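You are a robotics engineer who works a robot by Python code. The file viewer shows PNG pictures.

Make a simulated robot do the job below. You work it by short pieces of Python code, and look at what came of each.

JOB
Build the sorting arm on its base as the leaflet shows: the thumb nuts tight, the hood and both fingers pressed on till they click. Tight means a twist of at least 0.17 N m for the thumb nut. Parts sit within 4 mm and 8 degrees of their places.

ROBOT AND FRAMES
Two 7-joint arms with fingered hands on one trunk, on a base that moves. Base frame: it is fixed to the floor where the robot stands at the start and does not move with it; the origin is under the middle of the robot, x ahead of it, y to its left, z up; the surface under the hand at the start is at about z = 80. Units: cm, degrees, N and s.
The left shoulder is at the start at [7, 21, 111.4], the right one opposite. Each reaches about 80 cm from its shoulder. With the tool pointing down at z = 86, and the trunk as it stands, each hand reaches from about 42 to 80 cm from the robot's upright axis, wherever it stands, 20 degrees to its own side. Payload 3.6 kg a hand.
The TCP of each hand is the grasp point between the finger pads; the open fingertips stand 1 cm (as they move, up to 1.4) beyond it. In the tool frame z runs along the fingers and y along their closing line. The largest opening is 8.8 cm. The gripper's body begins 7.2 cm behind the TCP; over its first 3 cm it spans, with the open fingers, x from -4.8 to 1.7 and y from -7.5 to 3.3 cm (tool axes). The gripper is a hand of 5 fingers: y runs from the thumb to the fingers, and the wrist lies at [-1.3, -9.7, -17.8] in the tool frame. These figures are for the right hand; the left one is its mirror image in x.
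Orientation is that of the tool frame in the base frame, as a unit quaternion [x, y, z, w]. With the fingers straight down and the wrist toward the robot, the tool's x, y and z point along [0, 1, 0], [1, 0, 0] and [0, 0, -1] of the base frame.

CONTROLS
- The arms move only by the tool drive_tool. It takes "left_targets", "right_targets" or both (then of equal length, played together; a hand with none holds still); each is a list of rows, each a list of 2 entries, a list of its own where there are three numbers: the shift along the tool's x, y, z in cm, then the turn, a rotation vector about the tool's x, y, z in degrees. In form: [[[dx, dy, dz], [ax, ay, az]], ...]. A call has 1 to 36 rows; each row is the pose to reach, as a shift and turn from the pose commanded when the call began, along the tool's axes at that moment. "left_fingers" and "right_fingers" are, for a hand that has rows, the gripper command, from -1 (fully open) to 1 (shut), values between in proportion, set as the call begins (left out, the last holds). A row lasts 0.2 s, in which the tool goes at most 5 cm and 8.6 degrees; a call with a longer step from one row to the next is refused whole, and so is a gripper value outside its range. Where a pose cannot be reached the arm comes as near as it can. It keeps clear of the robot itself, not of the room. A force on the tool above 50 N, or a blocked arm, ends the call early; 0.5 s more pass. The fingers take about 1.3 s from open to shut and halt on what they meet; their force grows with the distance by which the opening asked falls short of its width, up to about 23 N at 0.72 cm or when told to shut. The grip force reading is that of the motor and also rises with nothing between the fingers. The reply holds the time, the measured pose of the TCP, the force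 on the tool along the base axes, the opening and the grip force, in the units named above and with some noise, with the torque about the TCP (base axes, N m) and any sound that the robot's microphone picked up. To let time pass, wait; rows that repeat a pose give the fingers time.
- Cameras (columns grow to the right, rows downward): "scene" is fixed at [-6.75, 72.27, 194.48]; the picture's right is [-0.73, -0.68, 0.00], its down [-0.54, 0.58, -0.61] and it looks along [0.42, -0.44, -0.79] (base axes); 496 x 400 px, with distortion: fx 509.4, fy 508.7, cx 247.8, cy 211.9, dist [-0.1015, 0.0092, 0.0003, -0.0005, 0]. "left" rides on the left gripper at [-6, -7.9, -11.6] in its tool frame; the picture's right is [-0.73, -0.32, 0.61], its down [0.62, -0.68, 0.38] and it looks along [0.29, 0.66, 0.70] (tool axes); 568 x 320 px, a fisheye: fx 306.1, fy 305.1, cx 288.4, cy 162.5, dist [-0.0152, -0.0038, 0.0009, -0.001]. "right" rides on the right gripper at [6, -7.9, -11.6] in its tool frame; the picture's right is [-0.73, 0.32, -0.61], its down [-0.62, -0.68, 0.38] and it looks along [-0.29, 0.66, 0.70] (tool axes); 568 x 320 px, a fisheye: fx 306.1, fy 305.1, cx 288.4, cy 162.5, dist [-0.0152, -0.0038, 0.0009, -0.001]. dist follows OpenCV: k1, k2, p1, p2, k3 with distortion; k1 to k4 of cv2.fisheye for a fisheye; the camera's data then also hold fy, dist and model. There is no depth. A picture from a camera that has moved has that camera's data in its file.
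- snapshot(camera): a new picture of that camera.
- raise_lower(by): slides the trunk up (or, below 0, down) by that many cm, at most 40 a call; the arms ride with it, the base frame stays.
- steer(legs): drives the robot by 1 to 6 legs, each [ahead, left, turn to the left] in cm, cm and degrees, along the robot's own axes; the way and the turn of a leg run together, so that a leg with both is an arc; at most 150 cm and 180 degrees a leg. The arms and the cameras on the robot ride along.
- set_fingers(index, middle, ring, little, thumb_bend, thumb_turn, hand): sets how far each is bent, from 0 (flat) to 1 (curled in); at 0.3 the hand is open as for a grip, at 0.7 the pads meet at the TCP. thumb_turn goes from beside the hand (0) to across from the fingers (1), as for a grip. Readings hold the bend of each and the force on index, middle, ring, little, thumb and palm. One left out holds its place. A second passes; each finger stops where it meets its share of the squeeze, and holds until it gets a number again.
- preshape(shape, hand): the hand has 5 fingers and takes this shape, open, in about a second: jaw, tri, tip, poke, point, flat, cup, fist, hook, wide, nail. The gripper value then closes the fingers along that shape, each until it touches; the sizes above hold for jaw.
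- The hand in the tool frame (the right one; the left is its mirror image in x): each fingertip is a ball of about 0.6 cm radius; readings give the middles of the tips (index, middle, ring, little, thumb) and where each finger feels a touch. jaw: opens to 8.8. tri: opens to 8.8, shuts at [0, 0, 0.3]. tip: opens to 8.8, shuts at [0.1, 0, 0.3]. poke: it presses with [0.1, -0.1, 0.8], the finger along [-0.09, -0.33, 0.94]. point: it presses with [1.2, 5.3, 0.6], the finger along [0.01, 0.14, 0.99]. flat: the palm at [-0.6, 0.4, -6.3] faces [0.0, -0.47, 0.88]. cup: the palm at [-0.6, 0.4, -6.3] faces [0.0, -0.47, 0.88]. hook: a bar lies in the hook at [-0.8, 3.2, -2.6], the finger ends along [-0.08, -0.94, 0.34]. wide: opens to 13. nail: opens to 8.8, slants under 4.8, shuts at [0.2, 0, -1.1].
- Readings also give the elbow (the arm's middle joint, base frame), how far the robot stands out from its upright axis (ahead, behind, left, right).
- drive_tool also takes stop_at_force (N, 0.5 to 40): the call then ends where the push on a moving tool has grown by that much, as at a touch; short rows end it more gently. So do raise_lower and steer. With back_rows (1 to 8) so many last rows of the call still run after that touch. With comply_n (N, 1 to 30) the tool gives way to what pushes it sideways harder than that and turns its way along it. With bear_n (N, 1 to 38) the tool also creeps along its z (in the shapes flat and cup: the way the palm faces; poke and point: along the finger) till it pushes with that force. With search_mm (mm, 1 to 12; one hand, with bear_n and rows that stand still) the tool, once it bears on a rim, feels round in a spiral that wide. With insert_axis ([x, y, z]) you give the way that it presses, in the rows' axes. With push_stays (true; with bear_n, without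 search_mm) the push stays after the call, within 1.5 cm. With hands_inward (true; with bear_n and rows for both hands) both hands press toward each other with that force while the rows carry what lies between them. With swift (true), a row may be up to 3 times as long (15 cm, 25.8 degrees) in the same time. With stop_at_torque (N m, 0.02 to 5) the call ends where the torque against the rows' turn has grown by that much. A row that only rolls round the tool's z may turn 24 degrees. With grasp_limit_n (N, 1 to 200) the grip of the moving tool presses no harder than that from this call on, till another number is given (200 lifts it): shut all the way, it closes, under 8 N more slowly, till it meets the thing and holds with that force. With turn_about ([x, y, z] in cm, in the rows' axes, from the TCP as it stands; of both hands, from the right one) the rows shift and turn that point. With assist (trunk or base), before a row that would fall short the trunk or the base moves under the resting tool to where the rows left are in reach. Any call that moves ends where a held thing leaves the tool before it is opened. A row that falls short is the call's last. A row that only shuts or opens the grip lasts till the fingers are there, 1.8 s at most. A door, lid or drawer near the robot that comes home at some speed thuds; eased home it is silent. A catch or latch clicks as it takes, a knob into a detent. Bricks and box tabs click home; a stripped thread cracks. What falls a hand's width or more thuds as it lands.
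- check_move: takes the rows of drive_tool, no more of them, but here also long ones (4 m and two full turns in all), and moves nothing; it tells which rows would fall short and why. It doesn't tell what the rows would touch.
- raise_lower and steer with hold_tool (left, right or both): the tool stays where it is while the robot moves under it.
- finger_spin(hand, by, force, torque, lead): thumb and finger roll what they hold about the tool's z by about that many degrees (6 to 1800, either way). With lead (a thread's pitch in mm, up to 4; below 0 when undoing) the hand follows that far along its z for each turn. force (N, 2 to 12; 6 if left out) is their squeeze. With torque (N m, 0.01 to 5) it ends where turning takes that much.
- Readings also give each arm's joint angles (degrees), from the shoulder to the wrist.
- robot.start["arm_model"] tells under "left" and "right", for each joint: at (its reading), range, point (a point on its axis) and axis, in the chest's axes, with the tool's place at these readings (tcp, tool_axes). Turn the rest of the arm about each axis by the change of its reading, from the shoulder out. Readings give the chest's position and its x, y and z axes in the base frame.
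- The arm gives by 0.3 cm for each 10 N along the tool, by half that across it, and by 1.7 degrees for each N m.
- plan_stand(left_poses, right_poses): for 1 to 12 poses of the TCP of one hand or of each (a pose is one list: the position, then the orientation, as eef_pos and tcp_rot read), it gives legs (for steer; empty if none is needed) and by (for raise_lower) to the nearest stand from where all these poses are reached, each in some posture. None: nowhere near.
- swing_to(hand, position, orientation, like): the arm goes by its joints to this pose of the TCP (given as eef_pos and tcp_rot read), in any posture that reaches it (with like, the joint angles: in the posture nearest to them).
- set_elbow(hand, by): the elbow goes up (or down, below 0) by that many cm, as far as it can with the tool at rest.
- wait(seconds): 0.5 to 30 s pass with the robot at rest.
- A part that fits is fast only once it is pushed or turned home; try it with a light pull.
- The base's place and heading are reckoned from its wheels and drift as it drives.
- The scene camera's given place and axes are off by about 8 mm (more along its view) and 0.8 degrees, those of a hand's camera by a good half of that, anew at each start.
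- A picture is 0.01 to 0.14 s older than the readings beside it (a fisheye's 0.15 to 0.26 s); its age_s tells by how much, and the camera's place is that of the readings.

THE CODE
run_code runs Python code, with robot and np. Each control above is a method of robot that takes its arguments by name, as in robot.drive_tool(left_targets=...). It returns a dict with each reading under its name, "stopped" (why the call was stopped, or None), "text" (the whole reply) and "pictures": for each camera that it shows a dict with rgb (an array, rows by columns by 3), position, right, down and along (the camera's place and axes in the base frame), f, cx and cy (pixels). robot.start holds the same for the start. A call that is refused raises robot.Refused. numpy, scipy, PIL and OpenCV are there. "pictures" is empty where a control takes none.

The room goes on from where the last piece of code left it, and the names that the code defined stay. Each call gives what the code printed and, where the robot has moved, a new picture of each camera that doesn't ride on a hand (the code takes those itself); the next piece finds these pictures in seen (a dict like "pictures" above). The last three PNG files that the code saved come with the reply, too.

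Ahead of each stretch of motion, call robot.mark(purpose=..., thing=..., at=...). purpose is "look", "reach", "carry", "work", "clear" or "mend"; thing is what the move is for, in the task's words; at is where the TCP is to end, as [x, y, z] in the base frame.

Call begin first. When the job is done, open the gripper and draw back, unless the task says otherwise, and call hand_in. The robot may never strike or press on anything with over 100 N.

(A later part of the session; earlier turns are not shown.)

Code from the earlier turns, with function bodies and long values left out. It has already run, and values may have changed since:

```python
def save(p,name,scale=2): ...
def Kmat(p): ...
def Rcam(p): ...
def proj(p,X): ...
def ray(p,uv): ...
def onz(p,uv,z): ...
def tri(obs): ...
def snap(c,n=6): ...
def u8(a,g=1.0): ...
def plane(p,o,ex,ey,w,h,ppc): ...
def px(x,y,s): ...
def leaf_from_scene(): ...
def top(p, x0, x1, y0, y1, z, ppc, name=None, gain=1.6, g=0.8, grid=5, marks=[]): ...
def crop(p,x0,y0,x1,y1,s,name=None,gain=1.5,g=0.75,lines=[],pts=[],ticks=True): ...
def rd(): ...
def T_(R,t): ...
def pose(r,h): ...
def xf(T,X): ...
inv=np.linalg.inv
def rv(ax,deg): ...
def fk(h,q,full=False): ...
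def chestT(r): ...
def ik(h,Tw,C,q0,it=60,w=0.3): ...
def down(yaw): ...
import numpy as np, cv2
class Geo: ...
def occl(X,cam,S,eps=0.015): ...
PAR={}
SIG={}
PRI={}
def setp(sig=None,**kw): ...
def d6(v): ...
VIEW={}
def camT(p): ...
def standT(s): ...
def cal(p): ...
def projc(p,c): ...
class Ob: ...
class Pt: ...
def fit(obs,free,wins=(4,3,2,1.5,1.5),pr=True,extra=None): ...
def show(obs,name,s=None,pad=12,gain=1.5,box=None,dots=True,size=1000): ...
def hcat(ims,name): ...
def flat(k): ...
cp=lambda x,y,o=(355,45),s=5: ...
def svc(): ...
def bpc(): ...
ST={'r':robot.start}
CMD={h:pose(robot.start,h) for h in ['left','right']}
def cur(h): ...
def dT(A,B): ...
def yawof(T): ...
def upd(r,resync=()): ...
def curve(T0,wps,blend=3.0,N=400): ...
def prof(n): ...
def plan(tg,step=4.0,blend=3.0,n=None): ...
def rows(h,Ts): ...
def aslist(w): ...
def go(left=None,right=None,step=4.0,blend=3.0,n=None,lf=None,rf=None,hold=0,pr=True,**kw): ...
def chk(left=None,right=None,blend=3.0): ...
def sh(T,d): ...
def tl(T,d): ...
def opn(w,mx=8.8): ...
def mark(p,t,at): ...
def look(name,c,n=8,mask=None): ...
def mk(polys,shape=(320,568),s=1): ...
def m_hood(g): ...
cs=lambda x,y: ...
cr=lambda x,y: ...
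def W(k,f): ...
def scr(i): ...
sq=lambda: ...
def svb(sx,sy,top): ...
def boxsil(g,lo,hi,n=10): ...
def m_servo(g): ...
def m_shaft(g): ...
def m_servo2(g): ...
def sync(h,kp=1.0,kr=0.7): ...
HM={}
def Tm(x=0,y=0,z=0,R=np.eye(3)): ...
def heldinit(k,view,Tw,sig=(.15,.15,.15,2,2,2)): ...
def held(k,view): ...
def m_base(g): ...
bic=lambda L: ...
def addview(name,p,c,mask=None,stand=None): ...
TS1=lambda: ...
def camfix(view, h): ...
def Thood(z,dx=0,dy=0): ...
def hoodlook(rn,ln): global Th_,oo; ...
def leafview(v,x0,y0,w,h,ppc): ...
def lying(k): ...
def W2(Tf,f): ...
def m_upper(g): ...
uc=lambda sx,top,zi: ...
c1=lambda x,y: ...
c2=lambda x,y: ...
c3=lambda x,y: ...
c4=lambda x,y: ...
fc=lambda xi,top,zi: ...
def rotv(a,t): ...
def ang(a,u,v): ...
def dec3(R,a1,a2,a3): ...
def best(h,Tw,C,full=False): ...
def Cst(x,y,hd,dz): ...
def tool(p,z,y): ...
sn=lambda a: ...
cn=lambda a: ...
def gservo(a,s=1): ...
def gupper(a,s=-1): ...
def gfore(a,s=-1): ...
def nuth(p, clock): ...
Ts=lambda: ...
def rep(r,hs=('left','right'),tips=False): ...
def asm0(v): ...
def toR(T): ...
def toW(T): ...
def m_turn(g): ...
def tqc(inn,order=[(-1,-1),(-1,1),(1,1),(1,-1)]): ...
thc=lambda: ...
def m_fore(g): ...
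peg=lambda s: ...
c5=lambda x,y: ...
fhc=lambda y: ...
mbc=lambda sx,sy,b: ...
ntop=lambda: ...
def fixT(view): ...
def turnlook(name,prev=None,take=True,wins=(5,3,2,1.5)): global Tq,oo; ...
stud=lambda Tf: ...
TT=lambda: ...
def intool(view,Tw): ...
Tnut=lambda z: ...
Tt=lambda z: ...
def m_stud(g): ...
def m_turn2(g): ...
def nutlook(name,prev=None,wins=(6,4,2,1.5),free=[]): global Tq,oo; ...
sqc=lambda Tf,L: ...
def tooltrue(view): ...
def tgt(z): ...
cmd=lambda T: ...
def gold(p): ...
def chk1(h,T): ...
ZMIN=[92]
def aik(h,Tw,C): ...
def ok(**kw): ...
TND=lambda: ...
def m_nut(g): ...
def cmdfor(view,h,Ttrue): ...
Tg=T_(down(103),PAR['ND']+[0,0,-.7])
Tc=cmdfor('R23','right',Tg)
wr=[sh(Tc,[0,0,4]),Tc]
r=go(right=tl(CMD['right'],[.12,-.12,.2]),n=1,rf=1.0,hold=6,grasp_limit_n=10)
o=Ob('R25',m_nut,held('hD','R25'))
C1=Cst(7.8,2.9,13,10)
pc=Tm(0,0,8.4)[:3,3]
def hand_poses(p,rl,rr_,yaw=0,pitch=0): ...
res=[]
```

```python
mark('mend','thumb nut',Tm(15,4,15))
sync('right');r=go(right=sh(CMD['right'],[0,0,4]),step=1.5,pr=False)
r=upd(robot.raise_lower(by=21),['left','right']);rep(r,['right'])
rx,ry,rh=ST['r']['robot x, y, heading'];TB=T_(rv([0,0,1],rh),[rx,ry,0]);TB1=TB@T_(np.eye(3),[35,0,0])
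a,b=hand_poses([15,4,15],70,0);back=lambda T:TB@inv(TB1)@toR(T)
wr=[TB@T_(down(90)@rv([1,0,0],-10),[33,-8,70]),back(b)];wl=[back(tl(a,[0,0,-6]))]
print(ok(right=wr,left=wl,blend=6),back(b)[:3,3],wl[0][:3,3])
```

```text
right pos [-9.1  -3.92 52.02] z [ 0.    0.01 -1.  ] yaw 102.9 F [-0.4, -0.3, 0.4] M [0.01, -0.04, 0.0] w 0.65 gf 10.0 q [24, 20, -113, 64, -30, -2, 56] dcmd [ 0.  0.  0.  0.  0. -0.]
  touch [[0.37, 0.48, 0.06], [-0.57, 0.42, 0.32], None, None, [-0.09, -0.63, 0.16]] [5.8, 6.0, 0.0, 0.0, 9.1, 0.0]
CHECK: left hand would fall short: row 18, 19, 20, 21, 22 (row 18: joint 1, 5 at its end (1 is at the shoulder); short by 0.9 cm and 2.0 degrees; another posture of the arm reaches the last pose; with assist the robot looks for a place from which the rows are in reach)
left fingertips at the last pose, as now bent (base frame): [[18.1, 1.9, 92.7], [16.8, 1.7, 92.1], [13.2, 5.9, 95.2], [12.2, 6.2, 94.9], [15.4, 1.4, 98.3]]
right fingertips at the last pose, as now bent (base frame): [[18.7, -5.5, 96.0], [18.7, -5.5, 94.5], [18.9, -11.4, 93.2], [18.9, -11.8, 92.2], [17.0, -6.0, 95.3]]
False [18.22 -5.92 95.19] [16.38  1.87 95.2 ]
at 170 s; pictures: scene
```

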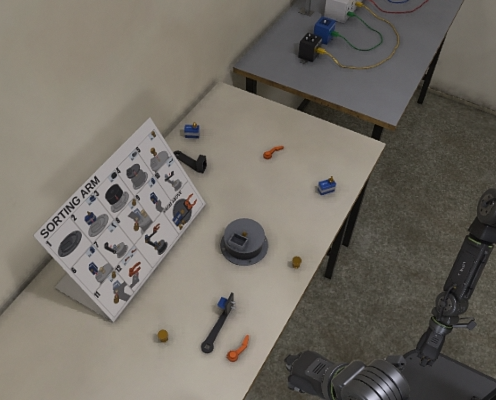

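```python
import io,contextlib
def okq(**kw):
    f=io.StringIO()
    with contextlib.redirect_stdout(f): v=ok(**kw)
    return v or f.getvalue()[7:150]
for rl,rr_,pitch in [(0,70,0),(20,80,0),(0,70,20),(45,-20,0),(-10,60,10)]:
    a,b=hand_poses([15,4,15],rl,rr_,0,pitch)
    wr=[TB@T_(down(90)@rv([1,0,0],-10),[33,-8,70]),back(b)];wl=[back(tl(a,[0,0,-6])),back(a)]
    print(rl,rr_,pitch,okq(right=wr,blend=6),okq(left=wl))
```

```text
0 70 0 True True
20 80 0 True left hand would fall short: row 9, 10, 11, 12, 13, 14, 15, 16 (row 9: joint 1 at its end (1 is at the shoulder); short by 0.6 cm and 1.0 degree
0 70 20 True left hand would fall short: row 9, 10, 11, 12, 13, 14 (row 9: joint 1, 7 at its end (1 is at the shoulder); short by 0.7 cm and 1.0 degrees; an
45 -20 0 True left hand would fall short: row 11, 12, 13, 14, 15, 16, 17 (row 11: joint 1 at its end (1 is at the shoulder); short by 0.6 cm and 1.0 degrees;
-10 60 10 True True
at 170 s; pictures: scene
```

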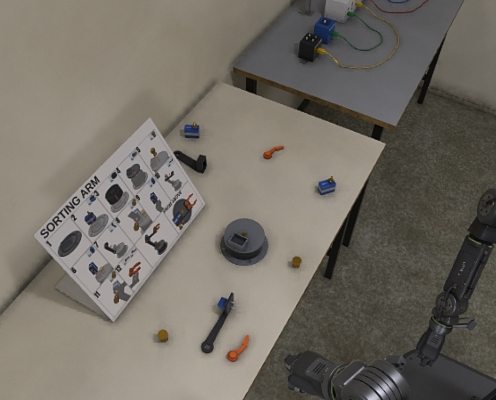

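```python
a,b=hand_poses([15,4,15.5],0,70)
wr=[TB@T_(down(90)@rv([1,0,0],-10),[33,-8,70]),back(b)];wl=[back(tl(a,[0,0,-5]))]
if ok(right=wr,left=wl,blend=6):
    r=go(right=wr,left=wl,blend=6,lf=opn(4.2));print(r['left_elbow'],r['right_elbow'])
    if r['left_elbow'][2]>93 and r['right_elbow'][2]>93 and not r['stopped']:
        r=upd(robot.steer(legs=[[35,0,0]]),['left','right']);rep(r);print(r['robot x, y, heading'])
        ST['stand']='st3';setp([1,1,.1,.1,.1,1.0],st3=PAR['st1'].copy())
        R26=look('R26','right',mask=HM['right3']);L17=look('L17','left',mask=HM['left'])
        crop(R26,0,0,568,320,2,'a.png');crop(L17,0,0,568,320,2,'b.png')
```

```text
left pos [16.53  0.75 95.66] z [ 0.23 -0.97 -0.  ] yaw 13.1 F [-0.1, -0.9, 0.9] M [0.05, 0.01, -0.01] w 4.18 gf 0.1 q [3, 24, -36, 111, 77, -14, 35] dcmd [ 0.04 -0.11  0.12  0.1   0.18  0.13]
right pos [18.17 -5.9  95.8 ] z [-0.23  0.97  0.  ] yaw 13.9 F [0.1, 0.5, 0.0] M [-0.02, 0.01, 0.02] w 0.61 gf 9.9 q [40, 66, -64, 115, 107, -36, 101] dcmd [-0.   -0.12  0.03  0.11 -0.03 -0.15]
  touch [[0.5, 0.49, 0.12], [-0.36, 0.59, 0.41], None, None, [0.02, -0.7, 0.07]] [9.8, 8.2, 0.1, 0.0, 9.4, 0.1]
[-23.1, 28.83, 93.02] [1.26, -47.62, 110.88]
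left pos [51.14  8.94 95.79] z [ 0.23 -0.97 -0.  ] yaw 13.1 F [0.3, -1.0, -0.3] M [-0.02, -0.01, -0.04] w 4.18 gf 0.0 q [3, 24, -36, 111, 77, -14, 35] dcmd [-0.  0. -0. -0.  0.  0.]
right pos [52.6   2.16 95.86] z [-0.23  0.97  0.  ] yaw 13.9 F [0.1, -0.1, -1.1] M [0.05, -0.01, -0.02] w 0.61 gf 10.3 q [40, 66, -64, 115, 107, -36, 101] dcmd [ 0. -0.  0. -0.  0.  0.]
  touch [[0.53, 0.52, 0.23], [-0.4, 0.58, 0.3], None, None, [0.0, -0.62, 0.14]] [7.0, 6.6, 0.0, 0.0, 8.7, 0.0]
[7.53, 3.18, 12.9]
at 183 s; pictures: scene, a.png, b.png
```

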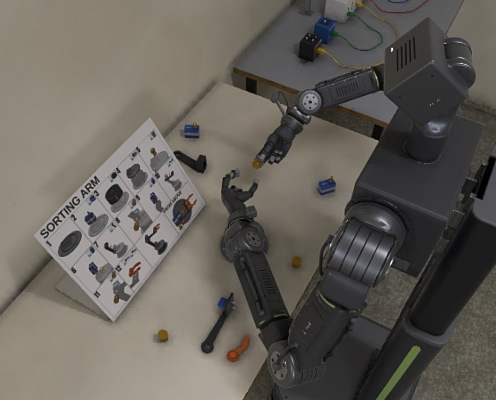

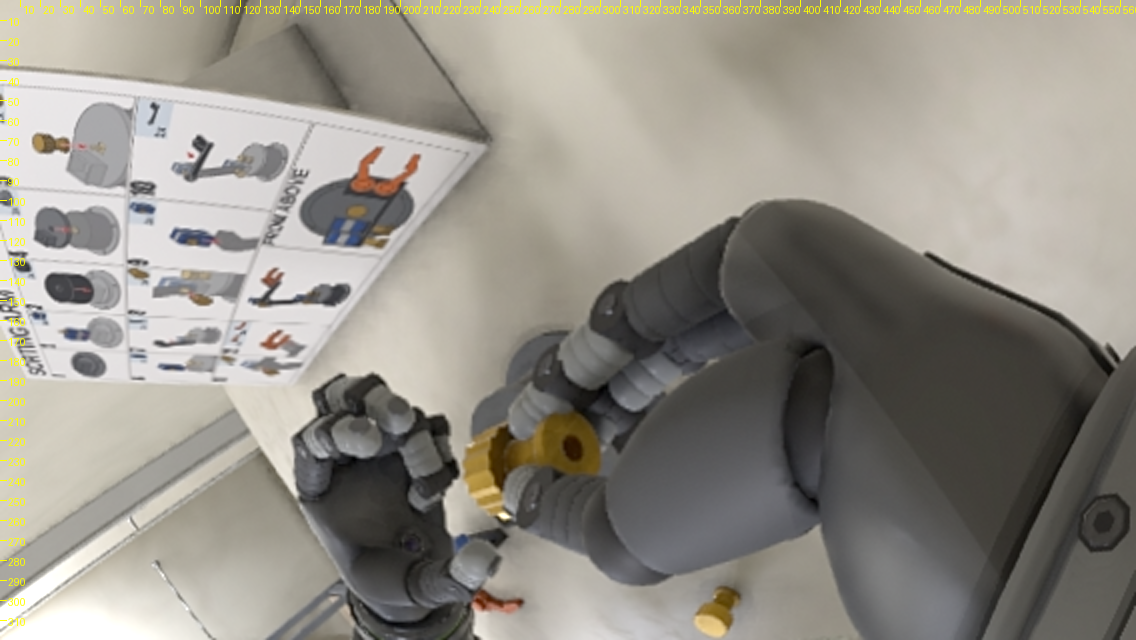

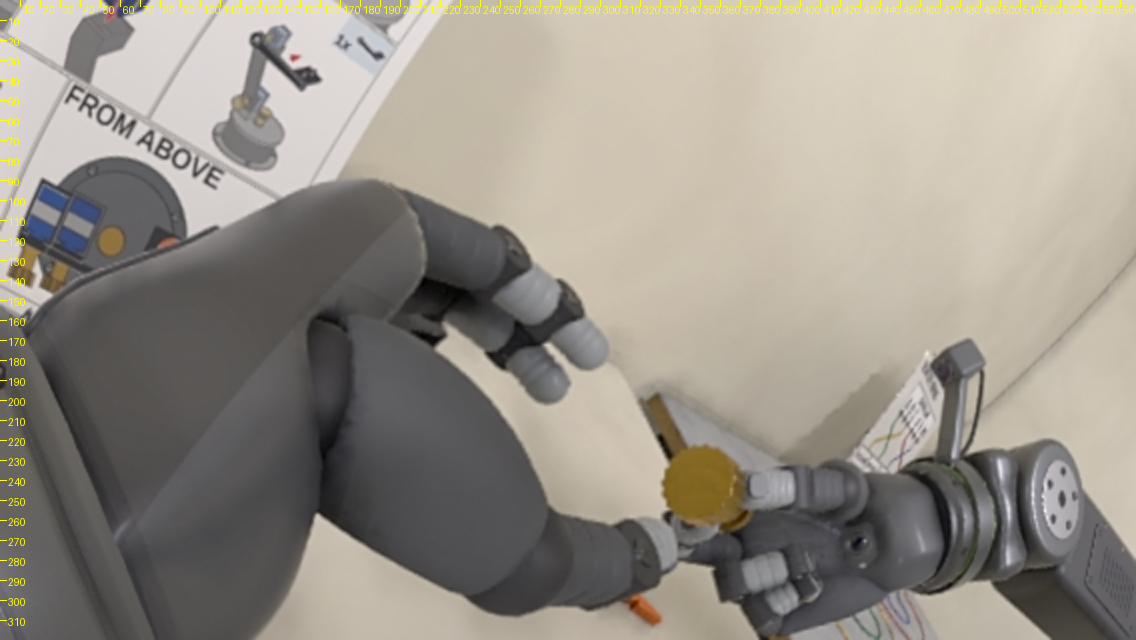

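```python
R26['mask']=mk([[(567,146),(381,92),(310,106),(256,195),(254,212),(258,220),(268,211),(276,205),(295,207),(302,220),(300,236),(285,236),(270,232),(256,233),(251,242),(252,258),(262,270),(300,290),(567,319)]])
L17['mask']=mk([[(372,234),(440,225),(440,262),(373,256)]])|HM['left']
SIG['hD']=np.array([.6,.6,.6,15,15,1e-3]);TD=held('hD','R26')
pp=[Pt('R26',lambda:xf(TD(),[0,0,0]),px(573,447,2)),Pt('L17',lambda:xf(TD(),[0,0,PAR['nt'][2]]),px(699,484,2))]
fit(pp,['hD'],wins=(1,1))
oo=[Ob('R26',m_nut,TD),Ob('L17',m_nut,TD)]
fit(pp+oo,['hD','v_L17'],wins=(3,2,1.5));print(PAR['v_L17'],'in right',intool('R26',TD())[:3,[3,2]].T,'in left',intool('L17',TD())[:3,[3,2]].T)
hcat([show(oo[:1],None,size=650),show(oo[1:],None,size=650)],'a.png')
```

```text
R26:2/0.01 L17:2/0.00
  hD [-0.16 -0.25 -0.18 -1.04 -0.42  0.  ] +- [0.14 0.29 0.37 8.71 0.84 0.  ]
R26:2/0.25 L17:2/0.53 R26:48/0.38 L17:53/0.61
  hD [-0.14 -0.32 -0.08 -5.16 -1.42  0.  ] +- [0.02 0.05 0.07 0.76 0.54 0.  ]
[ 0.06 -0.04  0.03  0.04  0.07 -0.03] in right [[-0.12  0.19 -0.68]
 [ 0.05 -0.09  0.99]] in left [[ 0.26 -0.22  7.53]
 [-0.1   0.01 -0.99]]
at 183 s; pictures: a.png
```

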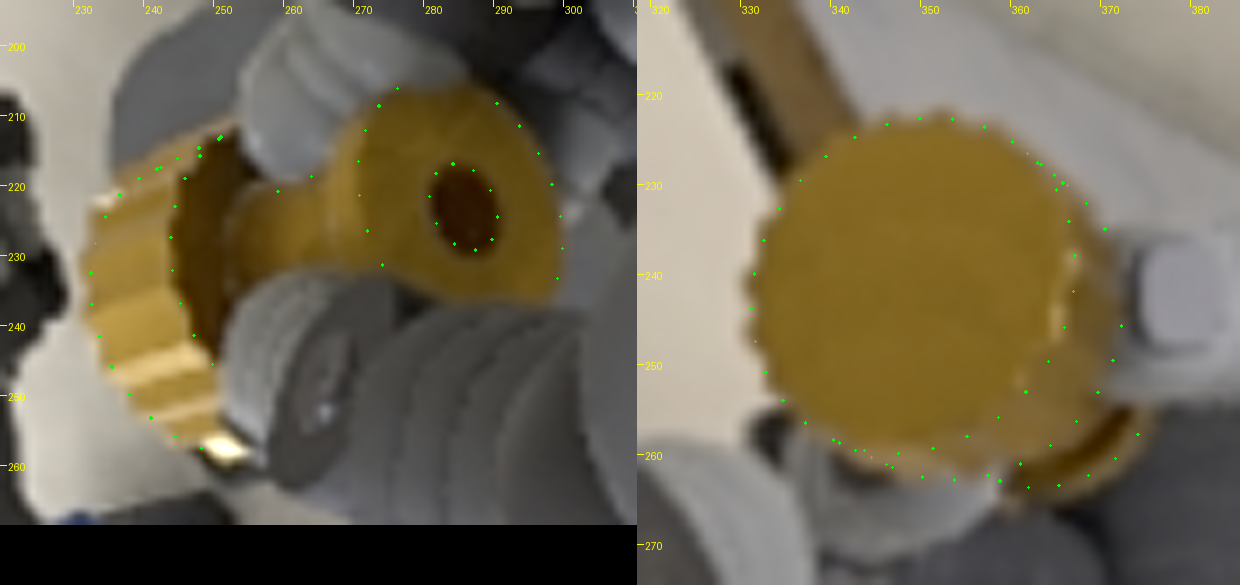

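```python
sync('left');sync('right')
Tn=TD();Tl=tooltrue('L17');Tg=tool(xf(Tn,[0,0,2.62]),-Tn[:3,2],Tl[:3,1]);Tc=cmdfor('L17','left',Tg)
wl=[tl(Tc,[0,0,-2]),Tc]
if ok(left=wl,blend=1):
    r=go(left=wl,step=1.2,blend=1,hold=1,stop_at_force=3)
    L18=look('L18','left',mask=HM['left']);R27=look('R27','right',mask=R26['mask'])
    TD=held('hD','R27');oo=[Ob('R27',m_nut,TD),Ob('L18',m_nut,TD)];SIG['v_L18']*=1.5
    fit(oo,['v_L18'],wins=(6,4,2));fit(oo,['hD','v_L18'],wins=(2,1.5));print(PAR['v_L18'],'in left',intool('L18',TD())[:3,[3,2]].T)
    hcat([show(oo[:1],None,size=600,pad=30),show(oo[1:],None,size=600,pad=30)],'a.png')
```

```text
left pos [52.13  4.07 95.76] z [ 0.22 -0.97 -0.11] yaw 12.7 F [-0.6, -0.7, -0.4] M [0.02, 0.0, 0.0] w 4.18 gf 0.0 q [2, 12, -34, 111, 50, -26, 49] dcmd [ 0.02  0.05  0.04  0.08 -0.22 -0.29]
R27:52/0.47 L18:53/0.63
R27:51/0.52 L18:59/0.51
  hD [-0.13 -0.32 -0.06 -4.71 -2.45  0.  ] +- [0.03 0.06 0.07 0.66 0.54 0.  ]
[ 0.14  0.18  0.07 -0.11  0.08 -0.02] in left [[-0.02  0.02  2.59]
 [ 0.01  0.02 -1.  ]]
at 186 s; pictures: scene, a.png
```

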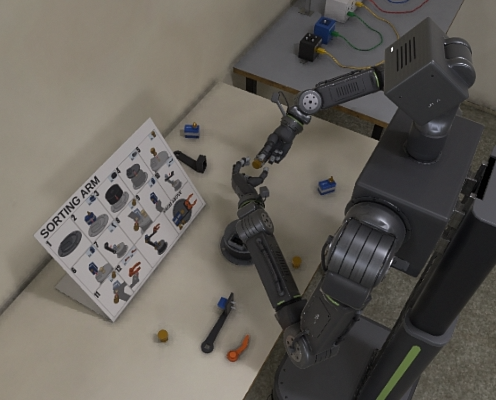

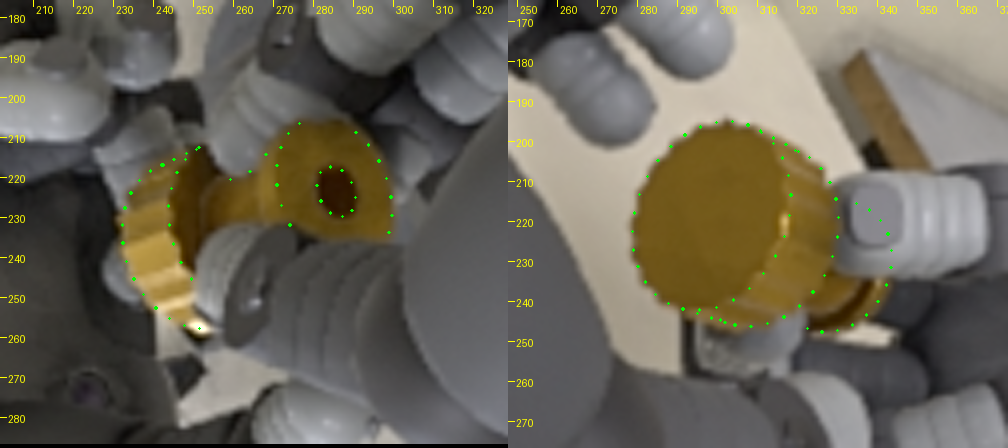

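```python
sync('left')
r=go(left=CMD['left'],n=1,lf=1.0,grasp_limit_n=12);print(r['left_fingertips']);rep(r,['right'])
```

```text
left pos [52.14  4.06 95.76] z [ 0.22 -0.97 -0.11] yaw 12.7 F [0.28, -0.01, 0.1] M [-0.01, 0.02, -0.01] w 1.88 gf 8.6 q [2, 12, -34, 111, 50, -26, 49] dcmd [-0.    0.01  0.01  0.02 -0.06 -0.09]
  touch [[-0.54, 1.17, 0.3], [0.53, 1.03, 0.28], None, None, [-0.03, -1.07, 0.16]] [3.8, 3.9, 0.0, 0.0, 7.2, 0.1]
[[-0.78, 1.45, 0.32], [0.75, 1.44, 0.31], [2.08, -0.64, -4.96], [3.0, -0.66, -5.42], [-0.01, -1.49, 0.24]]
right pos [52.59  1.98 95.71] z [-0.23  0.97  0.  ] yaw 13.9 F [-0.3, -0.19, 0.0] M [-0.01, -0.02, -0.04] w 0.53 gf 10.2 q [40, 66, -64, 115, 107, -36, 101] dcmd [-0.1   0.12 -0.17 -0.02  0.08 -0.08]
  touch [[0.5, 0.53, 0.23], [-0.53, 0.48, 0.38], None, None, [0.0, -0.66, 0.13]] [8.0, 7.3, 0.0, 0.1, 8.9, 0.0]
at 187 s; pictures: scene
```

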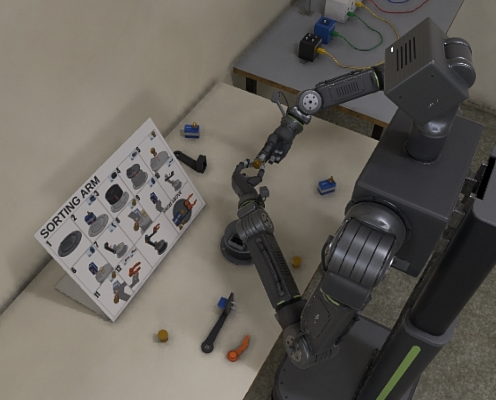

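```python
sync('left');sync('right')
mark('mend','thumb nut',Tm(0,0,9.5))
go(right=CMD['right'],n=1,rf=opn(3.8),pr=False)
go(right=tl(CMD['right'],[0,0,-4.5]),step=2,pr=False)
L19=look('L19','left',mask=HM['left2']);R28=look('R28','right',mask=HM['right'])
heldinit('hN','L19',camT(VIEW['L19'])@inv(camT(VIEW['L18']))@TD(),sig=(.3,.3,.3,6,6,1e-3));Tq=held('hN','L19')
oo=[Ob('L19',m_nut,Tq),Ob('R28',m_nut,Tq)];SIG['v_R28']*=2
fit(oo[:1],['hN'],wins=(4,2));fit(oo[1:],['v_R28'],wins=(6,4,2));fit(oo,['hN','v_R28'],wins=(2,1.5));print('in left',intool('L19',Tq())[:3,[3,2]].T)
hcat([show(oo[:1],None,size=500,pad=20),show(oo[1:],None,size=500,pad=20)],'a.png')
Tg=toR(T_(down(35),Tm(0,0,7.2+2.6)[:3,3]))
wl=[sh(toR(T_(down(20),Tm(3,0,14)[:3,3])),[0,0,0]),Tg];wr=[toR(T_(down(60),[50,-4,93]))]
print(ok(left=wl,right=wr))
```

```text
L19:41/0.42
  hN [-0.05 -0.07 -0.18  1.16 -1.26  0.  ] +- [0.05 0.05 0.09 0.6  0.7  0.  ]
R28:54/0.70
L19:37/0.36 R28:45/0.65
  hN [-0.06 -0.06 -0.15  1.21 -0.72  0.  ] +- [0.05 0.05 0.09 0.65 0.67 0.  ]
in left [[ 0.03  0.09  2.74]
 [ 0.02  0.03 -1.  ]]
True
at 190 s; pictures: scene, a.png
```

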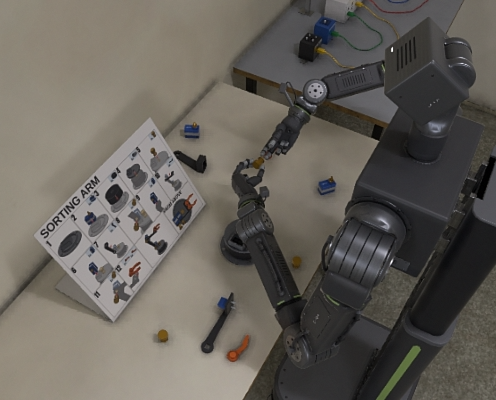

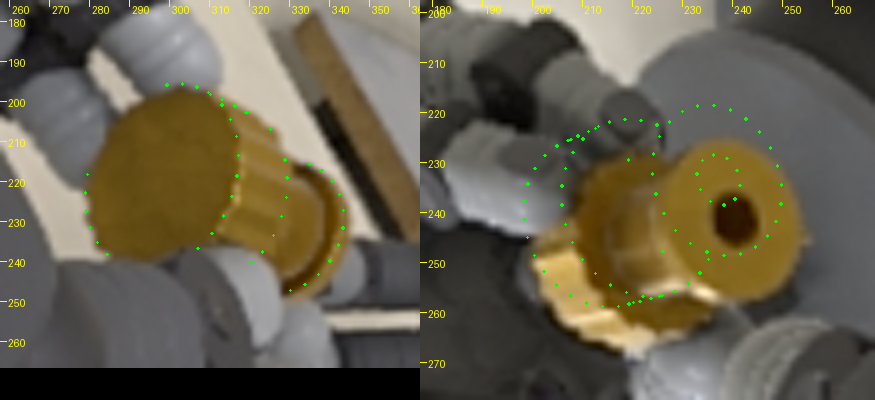

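```python
turn=[toR(T_(down(y),Tm(0,0,8.5)[:3,3])) for y in range(35,-140,-15)]
print(okq(left=wl+turn,blend=1))
if ok(left=wl,right=wr):
    mark('carry','thumb nut',Tg)
    r=go(left=wl,right=wr,hold=1,step=3.5)
    print([ (k,v) for k,v in r.items() if 'joints allow' in k])
    L20=look('L20','left',mask=HM['left2']);R29=look('R29','right',mask=HM['right'])
    Tq=held('hN','L20');oc=[(m_nut,Tq)]
    def asm1(v,oc): return [Ob(v,m_turn2,TT,occ=oc),Ob(v,m_base,flat('base'),occ=oc+[(m_turn,TT),(m_hood,Ts)]),Ob(v,m_stud,TS1,occ=oc)]
    ol=[Ob('L20',m_nut,Tq)]+asm1('L20',oc);orr=[Ob('R29',m_nut,Tq)]+asm1('R29',oc)
    hcat([show(ol,None,size=800),show(orr,None,size=800)],'a.png')
```

```text
True
left pos [44.69 16.34 90.08] z [ 0.  0. -1.] yaw 34.8 F [-0.1, -0.9, -0.8] M [-0.02, -0.03, 0.0] w 1.6 gf 8.7 q [104, 7, -132, 126, 54, -81, 150] dcmd [ 0.11 -0.09 -0.06 -0.26 -0.1   0.1 ]
  touch [[-0.48, 1.11, 0.32], [0.56, 0.88, 0.28], None, None, [0.13, -1.21, 0.34]] [4.5, 4.0, 0.0, 0.0, 7.4, 0.1]
right pos [50.09 -4.16 93.12] z [ 0.  0. -1.] yaw 60.0 F [0.2, 0.5, 0.5] M [0.01, -0.01, 0.0] w 3.74 gf 0.0 q [45, 69, -64, 134, 57, -52, 18] dcmd [ 0.04  0.06 -0.11 -0.18 -0.04 -0.06]
[("left joints allow a turn about the tool's z of", [90.0, -30.0]), ("right joints allow a turn about the tool's z of", [40.0, -200.0])]
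at 196 s; pictures: scene, a.png
```

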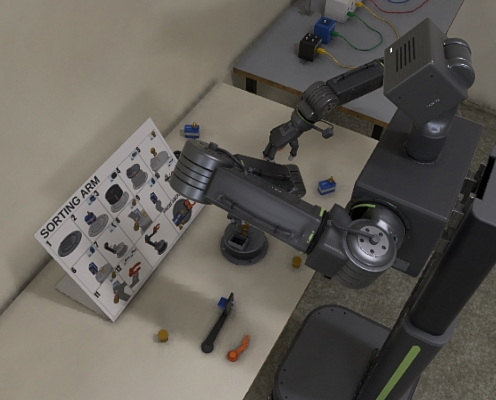

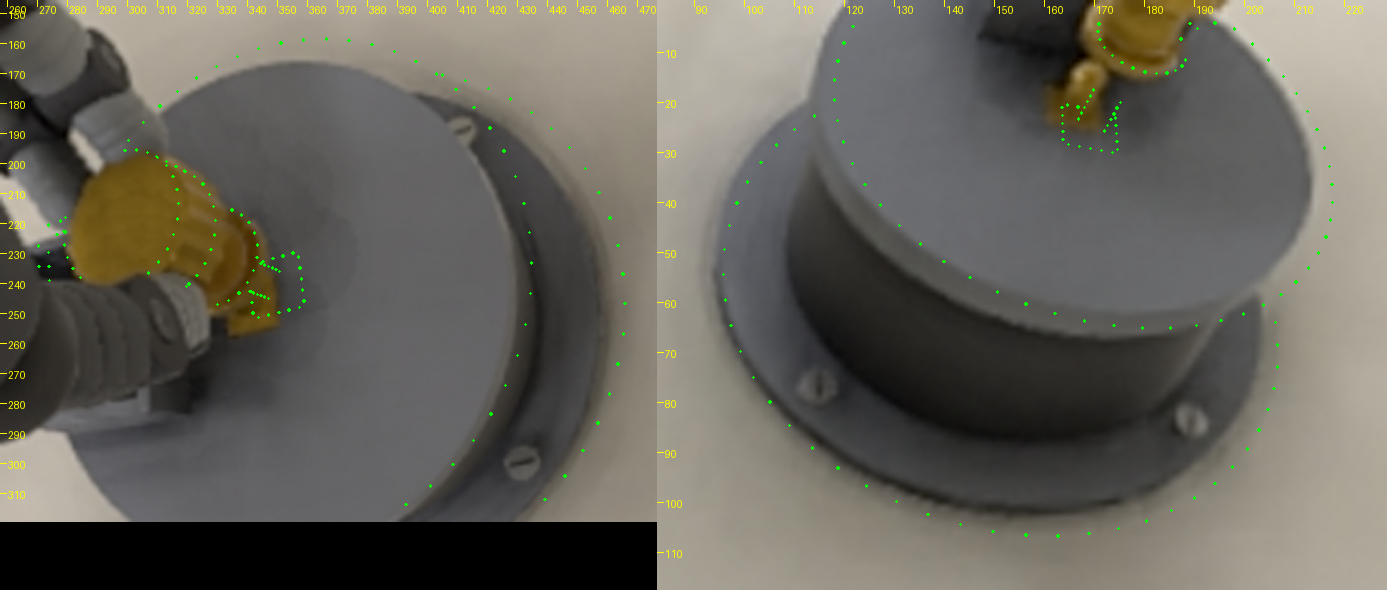

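```python
pp=[Pt('L20',scr(0),[411.3,188.5],3),Pt('L20',scr(3),[431.3,299.5],3),Pt('R29',scr(3),[114.5,76.8],3),Pt('R29',scr(0),[189.3,83.7],3)]
fit(pp,['st3','v_L20','v_R29'],wins=(1,1))
setp([.1,.3],stz=[0,0])
pp+=[Pt('R29',stud(TS1),[168.7,14],2)]
fit(pp[:4]+ol+orr,['st3','v_L20','v_R29','hN','tseat'],wins=(3,2,1.2));print(PAR['v_L20'],PAR['v_R29'],'nut vs shaft',dT(Tnut(0),Tq()),'stud res',pp[4].res(),intool('L20',Tq())[:3,[3,2]].T)
hcat([show(ol,None,size=700),show(orr,None,size=700),show(orr,None,box=(150,0,200,40),s=10,dots=False)],'a.png')
```

```text
L20:2/0.14 L20:2/0.14 R29:2/0.23 R29:2/0.23
  st3 [ 0.29 -0.18 -0.14 -0.09 -0.03 -0.  ] +- [0.09 0.1  0.07 0.1  0.1  0.25]
L20:2/0.34 L20:2/0.22 R29:2/0.09 R29:2/0.29 L20:32/0.34 L20:29/0.33 L20:13/0.45 L20:17/0.17 R29:16/0.24 R29:39/0.10 R29:38/0.46 R29:27/0.24
  st3 [ 0.32 -0.21 -0.11 -0.08  0.   -0.12] +- [0.09 0.09 0.07 0.1  0.09 0.23]
  hN [ 0.02 -0.06 -0.06 -1.51  1.2   0.  ] +- [0.04 0.04 0.08 0.6  0.87 0.  ]
  tseat [-0.   -0.01  4.15 -0.08 -0.03 -2.94] +- [0.02 0.02 0.04 0.25 0.26 0.63]
[ 0.08  0.03  0.01 -0.12  0.04 -0.01] [ 0.01 -0.04  0.03 -0.01 -0.06  0.15] nut vs shaft [   0.43   -0.42    7.17    0.17    1.67 -152.36] stud res [ 1.5  -0.98] [[ 0.05  0.01  2.65]
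 [-0.02 -0.01 -1.  ]]
at 196 s; pictures: a.png
```

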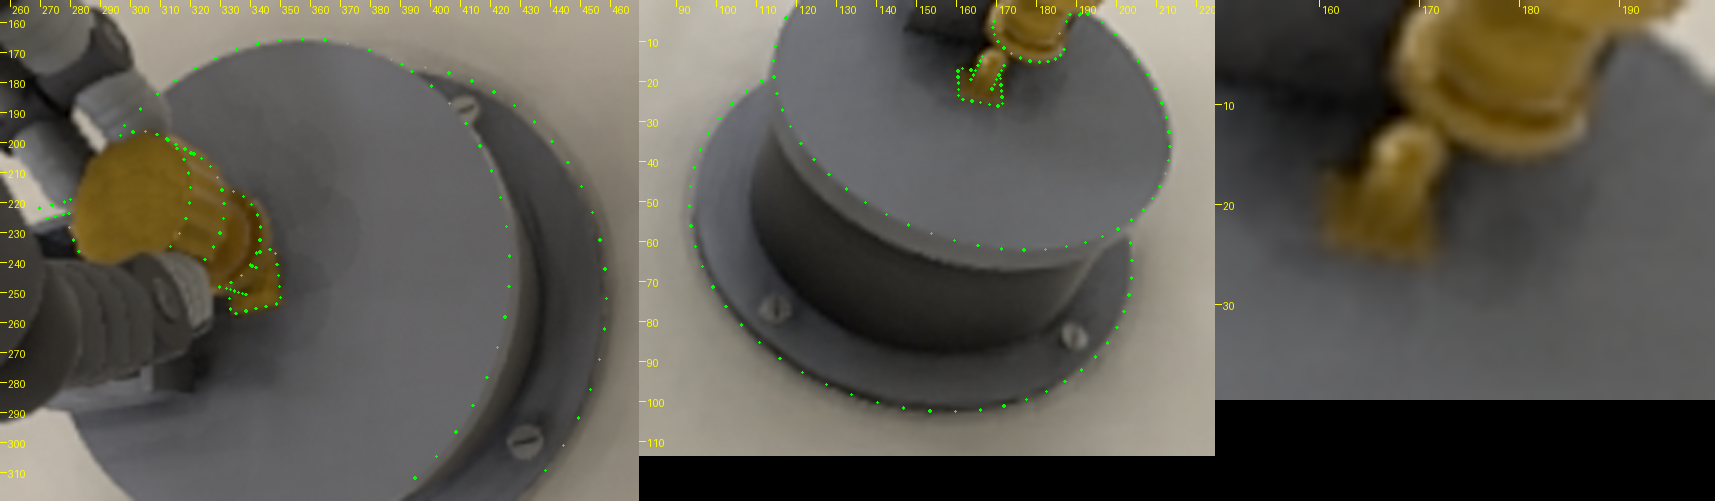

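```python
setp([.02,.02,.3,.3,.3,1.0],tseat=[0,0,4.2,0,0,0])
sync('left');nb=intool('L20',Tq())[:3,3]
def tgt(z,yaw=35):
    R=down(yaw);return T_(R,Tm(0,0,z)[:3,3]-R@nb)
r=go(left=[cmdfor('L20','left',tgt(6.8)),cmdfor('L20','left',tgt(6.25))],step=.4,blend=.2,hold=1,stop_at_force=2.5)
def nutlook2(ln,rn,pl,pr_,wins=(4,2,1.2),img=True):
    global Tq,ol,orr
    look(ln,'left',mask=HM['left2']);look(rn,'right',mask=HM['right']);PAR['v_'+ln]=PAR['v_'+pl].copy();PAR['v_'+rn]=PAR['v_'+pr_].copy()
    SIG['v_'+ln]*=1.5
    Tq=held('hN',ln);oc=[(m_nut,Tq)]
    ol=[Ob(ln,m_nut,Tq)]+asm1(ln,oc);orr=[Ob(rn,m_nut,Tq)]+asm1(rn,oc)
    fit(ol[1:]+orr[1:],['v_'+ln,'v_'+rn],wins=(6,4,2),pr=False)
    fit(ol+orr,['v_'+ln,'v_'+rn,'hN'],wins=wins);print('nut vs shaft',dT(Tnut(0),Tq())[:3],'axis',Tq()[:3,2],'in tool',intool(ln,Tq())[:3,[3,2]].T.ravel())
    if img: hcat([show(ol,None,size=600),show(orr,None,box=(145,0,205,45),s=10),show(orr,None,box=(145,0,205,45),s=10,dots=False)],'a.png')
nutlook2('L21','R30','L20','R29')
```

```text
left pos [44.36 16.78 89.12] z [ 0.  0. -1.] yaw 35.2 F [-0.1, -0.7, 0.1] M [0.03, 0.03, 0.03] w 1.6 gf 8.2 q [102, 7, -133, 126, 52, -81, 152] dcmd [-0.04  0.08  0.04 -0.23  0.13 -0.01]
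  touch [[-0.48, 1.15, 0.35], [0.53, 0.91, 0.35], None, None, [0.08, -1.27, 0.29]] [4.6, 4.0, 0.0, 0.1, 7.4, 0.1]
L21:31/0.40 L21:28/0.27 L21:7/0.60 L21:10/0.78 R30:20/0.33 R30:39/0.13 R30:36/0.18 R30:22/0.26
  hN [ 0.2   0.04  0.11 -1.49 -0.58  0.  ] +- [0.08 0.05 0.09 0.73 1.13 0.  ]
nut vs shaft [-0.    0.15  6.29] axis [ 0.03 -0.01  1.  ] in tool [-0.03 -0.18  2.48 -0.02  0.03 -1.  ]
at 197 s; pictures: scene, a.png
```

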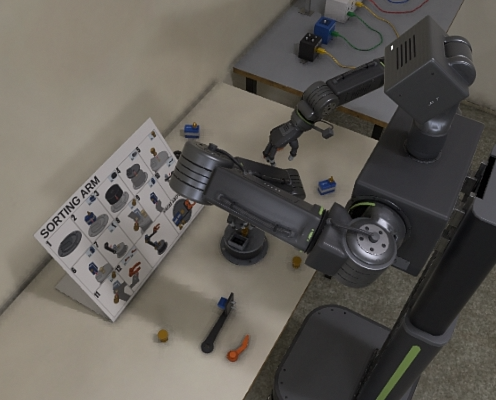

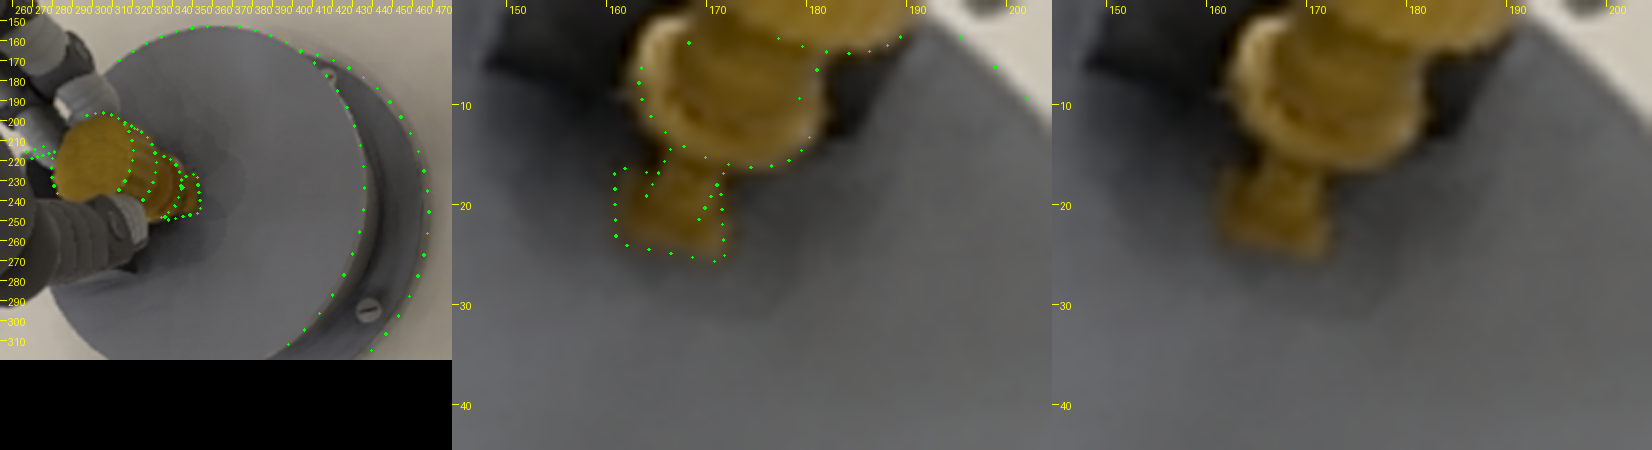

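```python
sync('left')
mark('work','thumb nut',sh(cur('left'),[0,0,-.5]))
r=go(left=sh(CMD['left'],[-.05,0,-.25]),n=2,pr=False)
r=go(left=CMD['left'],n=8,bear_n=4)
PAR['hN']=np.array([.05,-.03,-.02,-1,0,0]);PRI['hN']=PAR['hN'].copy();SIG['hN']=np.array([.08,.08,.15,2,2,1e-3])
nutlook2('L22','R31','L21','R30')
```

```text
left pos [44.27 16.69 88.7 ] z [ 0.    0.01 -1.  ] yaw 35.3 F [-0.32, 0.37, 2.69] M [-0.01, 0.0, 0.02] w 1.7 gf 11.6 q [102, 7, -134, 125, 52, -81, 152] dcmd [-0.05 -0.08  0.17 -0.17  0.09 -0.11]
  touch [[-0.64, 1.14, 0.3], [0.56, 0.93, 0.26], None, None, [-0.05, -1.27, 0.16]] [6.4, 6.2, 0.0, 0.1, 11.7, 0.1]
L22:31/0.44 L22:31/0.56 L22:12/0.65 L22:6/0.89 R31:27/0.25 R31:37/0.07 R31:38/0.23 R31:19/0.29
  hN [ 0.09 -0.03  0.04 -1.94  0.15  0.  ] +- [0.05 0.04 0.07 0.71 0.85 0.  ]
nut vs shaft [0.02 0.26 5.78] axis [ 0.02 -0.02  1.  ] in tool [ 0.03 -0.06  2.55 -0.03  0.01 -1.  ]
at 200 s; pictures: scene, a.png
```

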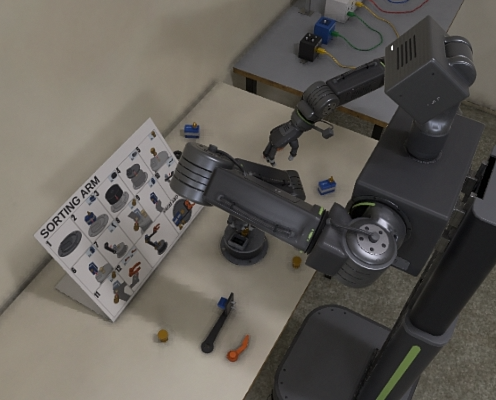

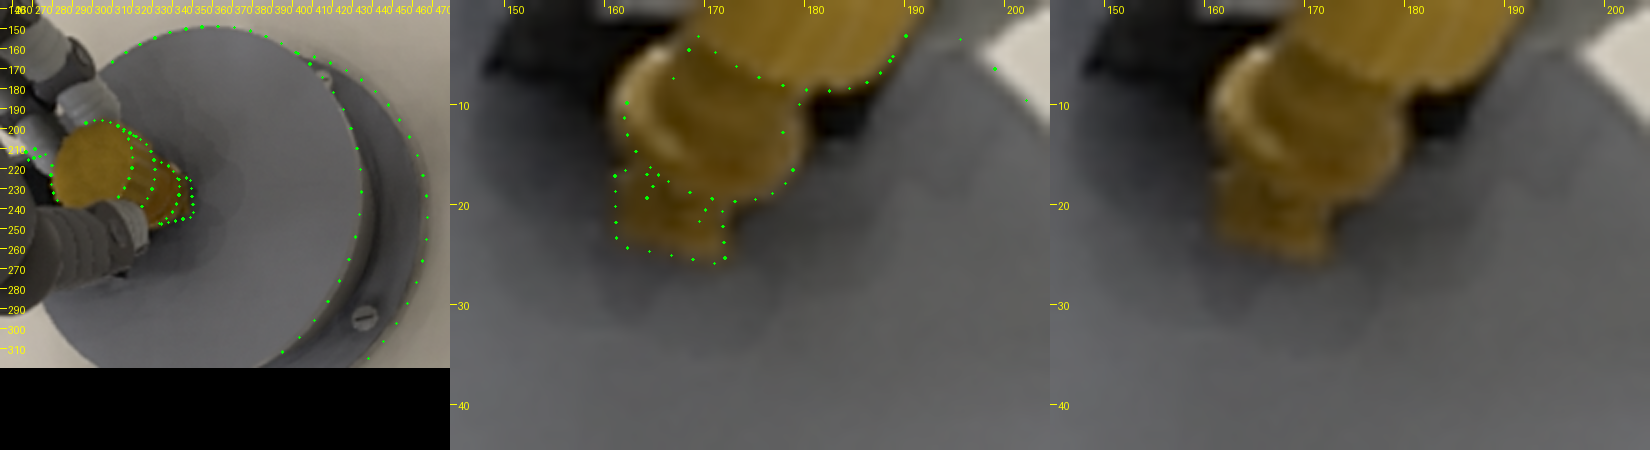

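```python
p0=cur('left')[:3,3].copy()
r=go(left=CMD['left'],n=3,bear_n=6,search_mm=3,grasp_limit_n=18,lf=1.0);print(cur('left')[:3,3]-p0)
nutlook2('L23','R32','L22','R31')
```

```text
STOPPED: stopped in row 3 (left hand): it sank and bears again, or is held from two sides; the commanded pose is now the measured one
left pos [44.42 16.95 88.04] z [ 0.01  0.01 -1.  ] yaw 35.1 F [0.12, 0.12, 2.93] M [-0.02, -0.03, -0.01] w 1.57 gf 17.3 q [100, 6, -134, 125, 50, -82, 152] dcmd [ 0.12  0.27  0.66 -0.41  0.21  0.2 ]
  touch [[-0.55, 1.14, 0.35], [0.55, 0.88, 0.32], None, None, [-0.03, -1.16, 0.16]] [9.2, 7.3, 0.0, 0.0, 16.3, 0.1]
  extra {'the left tool went since the first touch': [0.05, 0.1, -0.71]}
[ 0.15  0.26 -0.66]
L23:35/0.34 L23:29/0.52 L23:9/0.92 L23:4/0.26 R32:40/0.28 R32:36/0.20 R32:38/0.25 R32:10/0.61
  hN [ 0.08 -0.01  0.01 -0.15  0.21  0.  ] +- [0.04 0.04 0.07 0.63 0.68 0.  ]
nut vs shaft [0.09 0.34 5.08] axis [0. 0. 1.] in tool [ 0.   -0.06  2.57  0.    0.01 -1.  ]
at 203 s; pictures: scene, a.png
```

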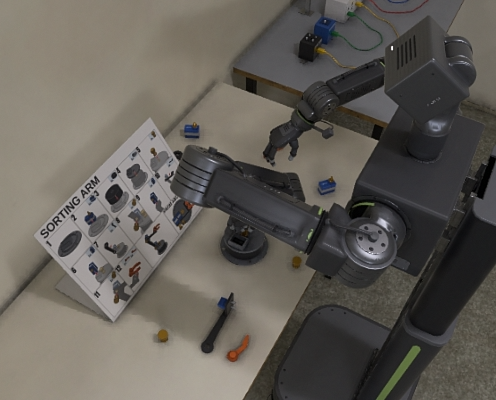

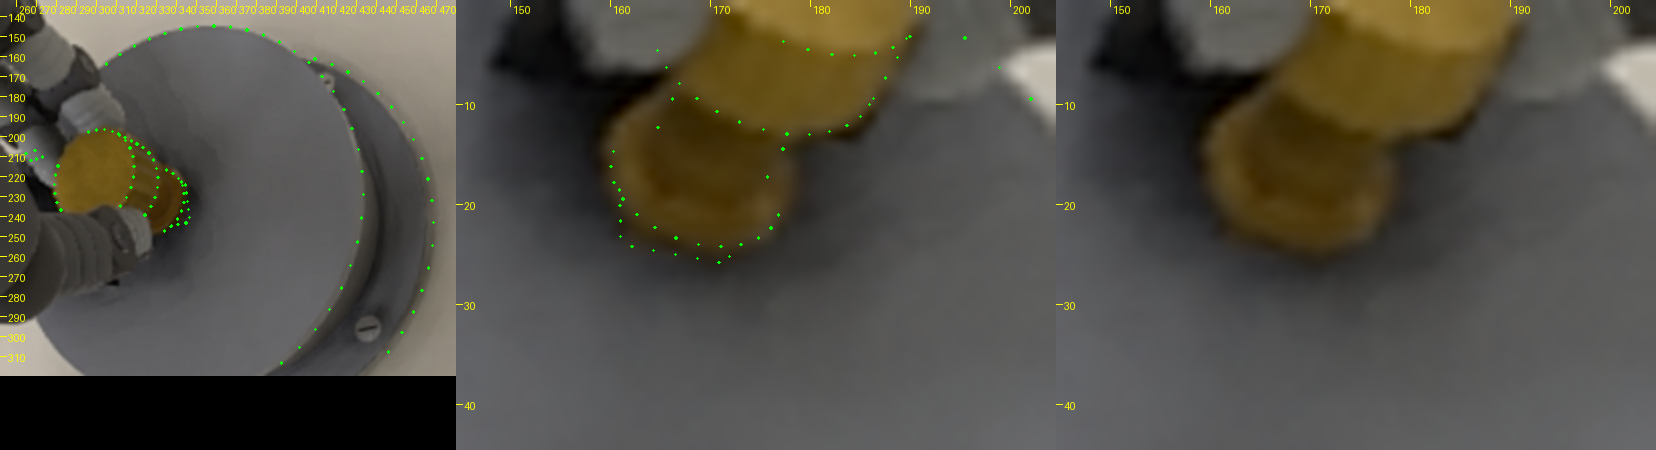

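```python
def twist(h,deg,stepd=10,**kw):
    n=int(np.ceil(abs(deg)/stepd));a=np.linspace(0,deg,n+1)[1:]
    rw=[[[0,0,0],[0,0,float(v)]] for v in a];T0=cur(h)
    r=upd(robot.drive_tool(**{h+'_targets':rw},**kw));CMD[h]=CMD[h]@d6(np.r_[0,0,0,0,0,deg]);rep(r,[h]);CMD[h]=cur(h)
    print('  moved in tool',dT(T0,cur(h)),'Mz',np.array(r[h+'_torque'])@cur(h)[:3,2]);return r
print(robot.check_move(left_targets=[[[0,0,0],[0,0,float(v)]] for v in np.arange(10,171,10)])['text'][:300])
r=twist('left',165,bear_n=3,stop_at_torque=0.2)
```

```text
every row is in reach
left fingertips at the last pose, as now bent (base frame): [[42.8, 16.5, 87.6], [44.1, 15.5, 87.6], [46.1, 15.7, 93.5], [46.9, 15.0, 93.9], [45.4, 18.0, 87.8]]
left pos [44.46 16.92 88.05] z [ 0.01  0.01 -1.  ] yaw -70.3 F [1.7, -2.5, 1.0] M [-0.03, -0.01, 0.0] w 1.56 gf 18.0 q [109, 26, -148, 118, 30, -4, 55] dcmd [  0.05  -0.    -0.01  -0.18   0.42 -59.57]
  touch [[-0.69, 1.18, 0.2], [0.68, 1.0, 0.41], None, None, [0.03, -1.01, 0.25]] [10.3, 10.4, 0.0, 0.0, 14.9, 0.1]
  extra {'left hand out of reach, approached as far as the arm can': 'row 11 (row 11: joint 3 at its end (1 is at the shoulder); short by 0.0 cm and 1.0 degrees)'}
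  moved in tool [ -0.05   0.02  -0.01  -0.48  -0.13 105.43] Mz -0.0004661819025856307
at 206 s; pictures: scene
```

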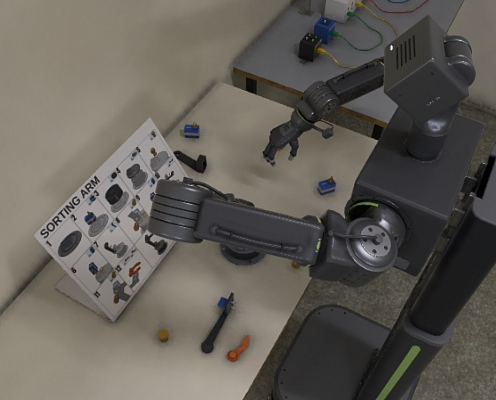

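```python
z0=cur('left')[2,3]
r=go(left=sh(CMD['left'],[.03,-.05,.3]),n=2,hold=3);print(cur('left')[2,3]-z0)
print(robot.check_move(left_targets=[[[0,0,0],[0,0,float(v)]] for v in np.arange(10,81,10)])['text'][:300])
nutlook2('L24','R33','L23','R32',img=False)
hcat([crop(VIEW[v],145,0,205,45,10) for v in ('R32','R33')],'a.png')
```

```text
left pos [44.45 16.75 88.17] z [ 0.01  0.01 -1.  ] yaw -70.1 F [1.13, -1.43, -0.02] M [-0.06, -0.03, 0.05] w 1.57 gf 12.3 q [108, 26, -146, 118, 46, -5, 38] dcmd [-0.08  0.1   0.18  0.15 -0.21 -0.22]
  touch [[-0.57, 1.08, 0.33], [0.59, 1.04, 0.45], None, None, [0.15, -1.08, 0.17]] [7.5, 6.9, 0.0, 0.0, 10.4, 0.1]
0.12000000000000455
every row is in reach
left fingertips at the last pose, as now bent (base frame): [[42.9, 16.8, 87.9], [43.8, 15.6, 87.8], [45.8, 15.2, 93.7], [46.4, 14.4, 94.1], [45.7, 17.6, 88.0]]
L24:40/0.22 L24:33/0.40 L24:19/0.68 L24:5/0.72 R33:29/0.50 R33:38/0.34 R33:36/0.28 R33:4/0.82
  hN [ 0.07 -0.02 -0.06 -1.27  0.4   0.  ] +- [0.03 0.03 0.04 0.62 0.65 0.  ]
nut vs shaft [ 0.18 -0.    5.27] axis [-0.02 -0.02  1.  ] in tool [ 0.01 -0.04  2.64 -0.02  0.01 -1.  ]
at 207 s; pictures: scene, a.png
```

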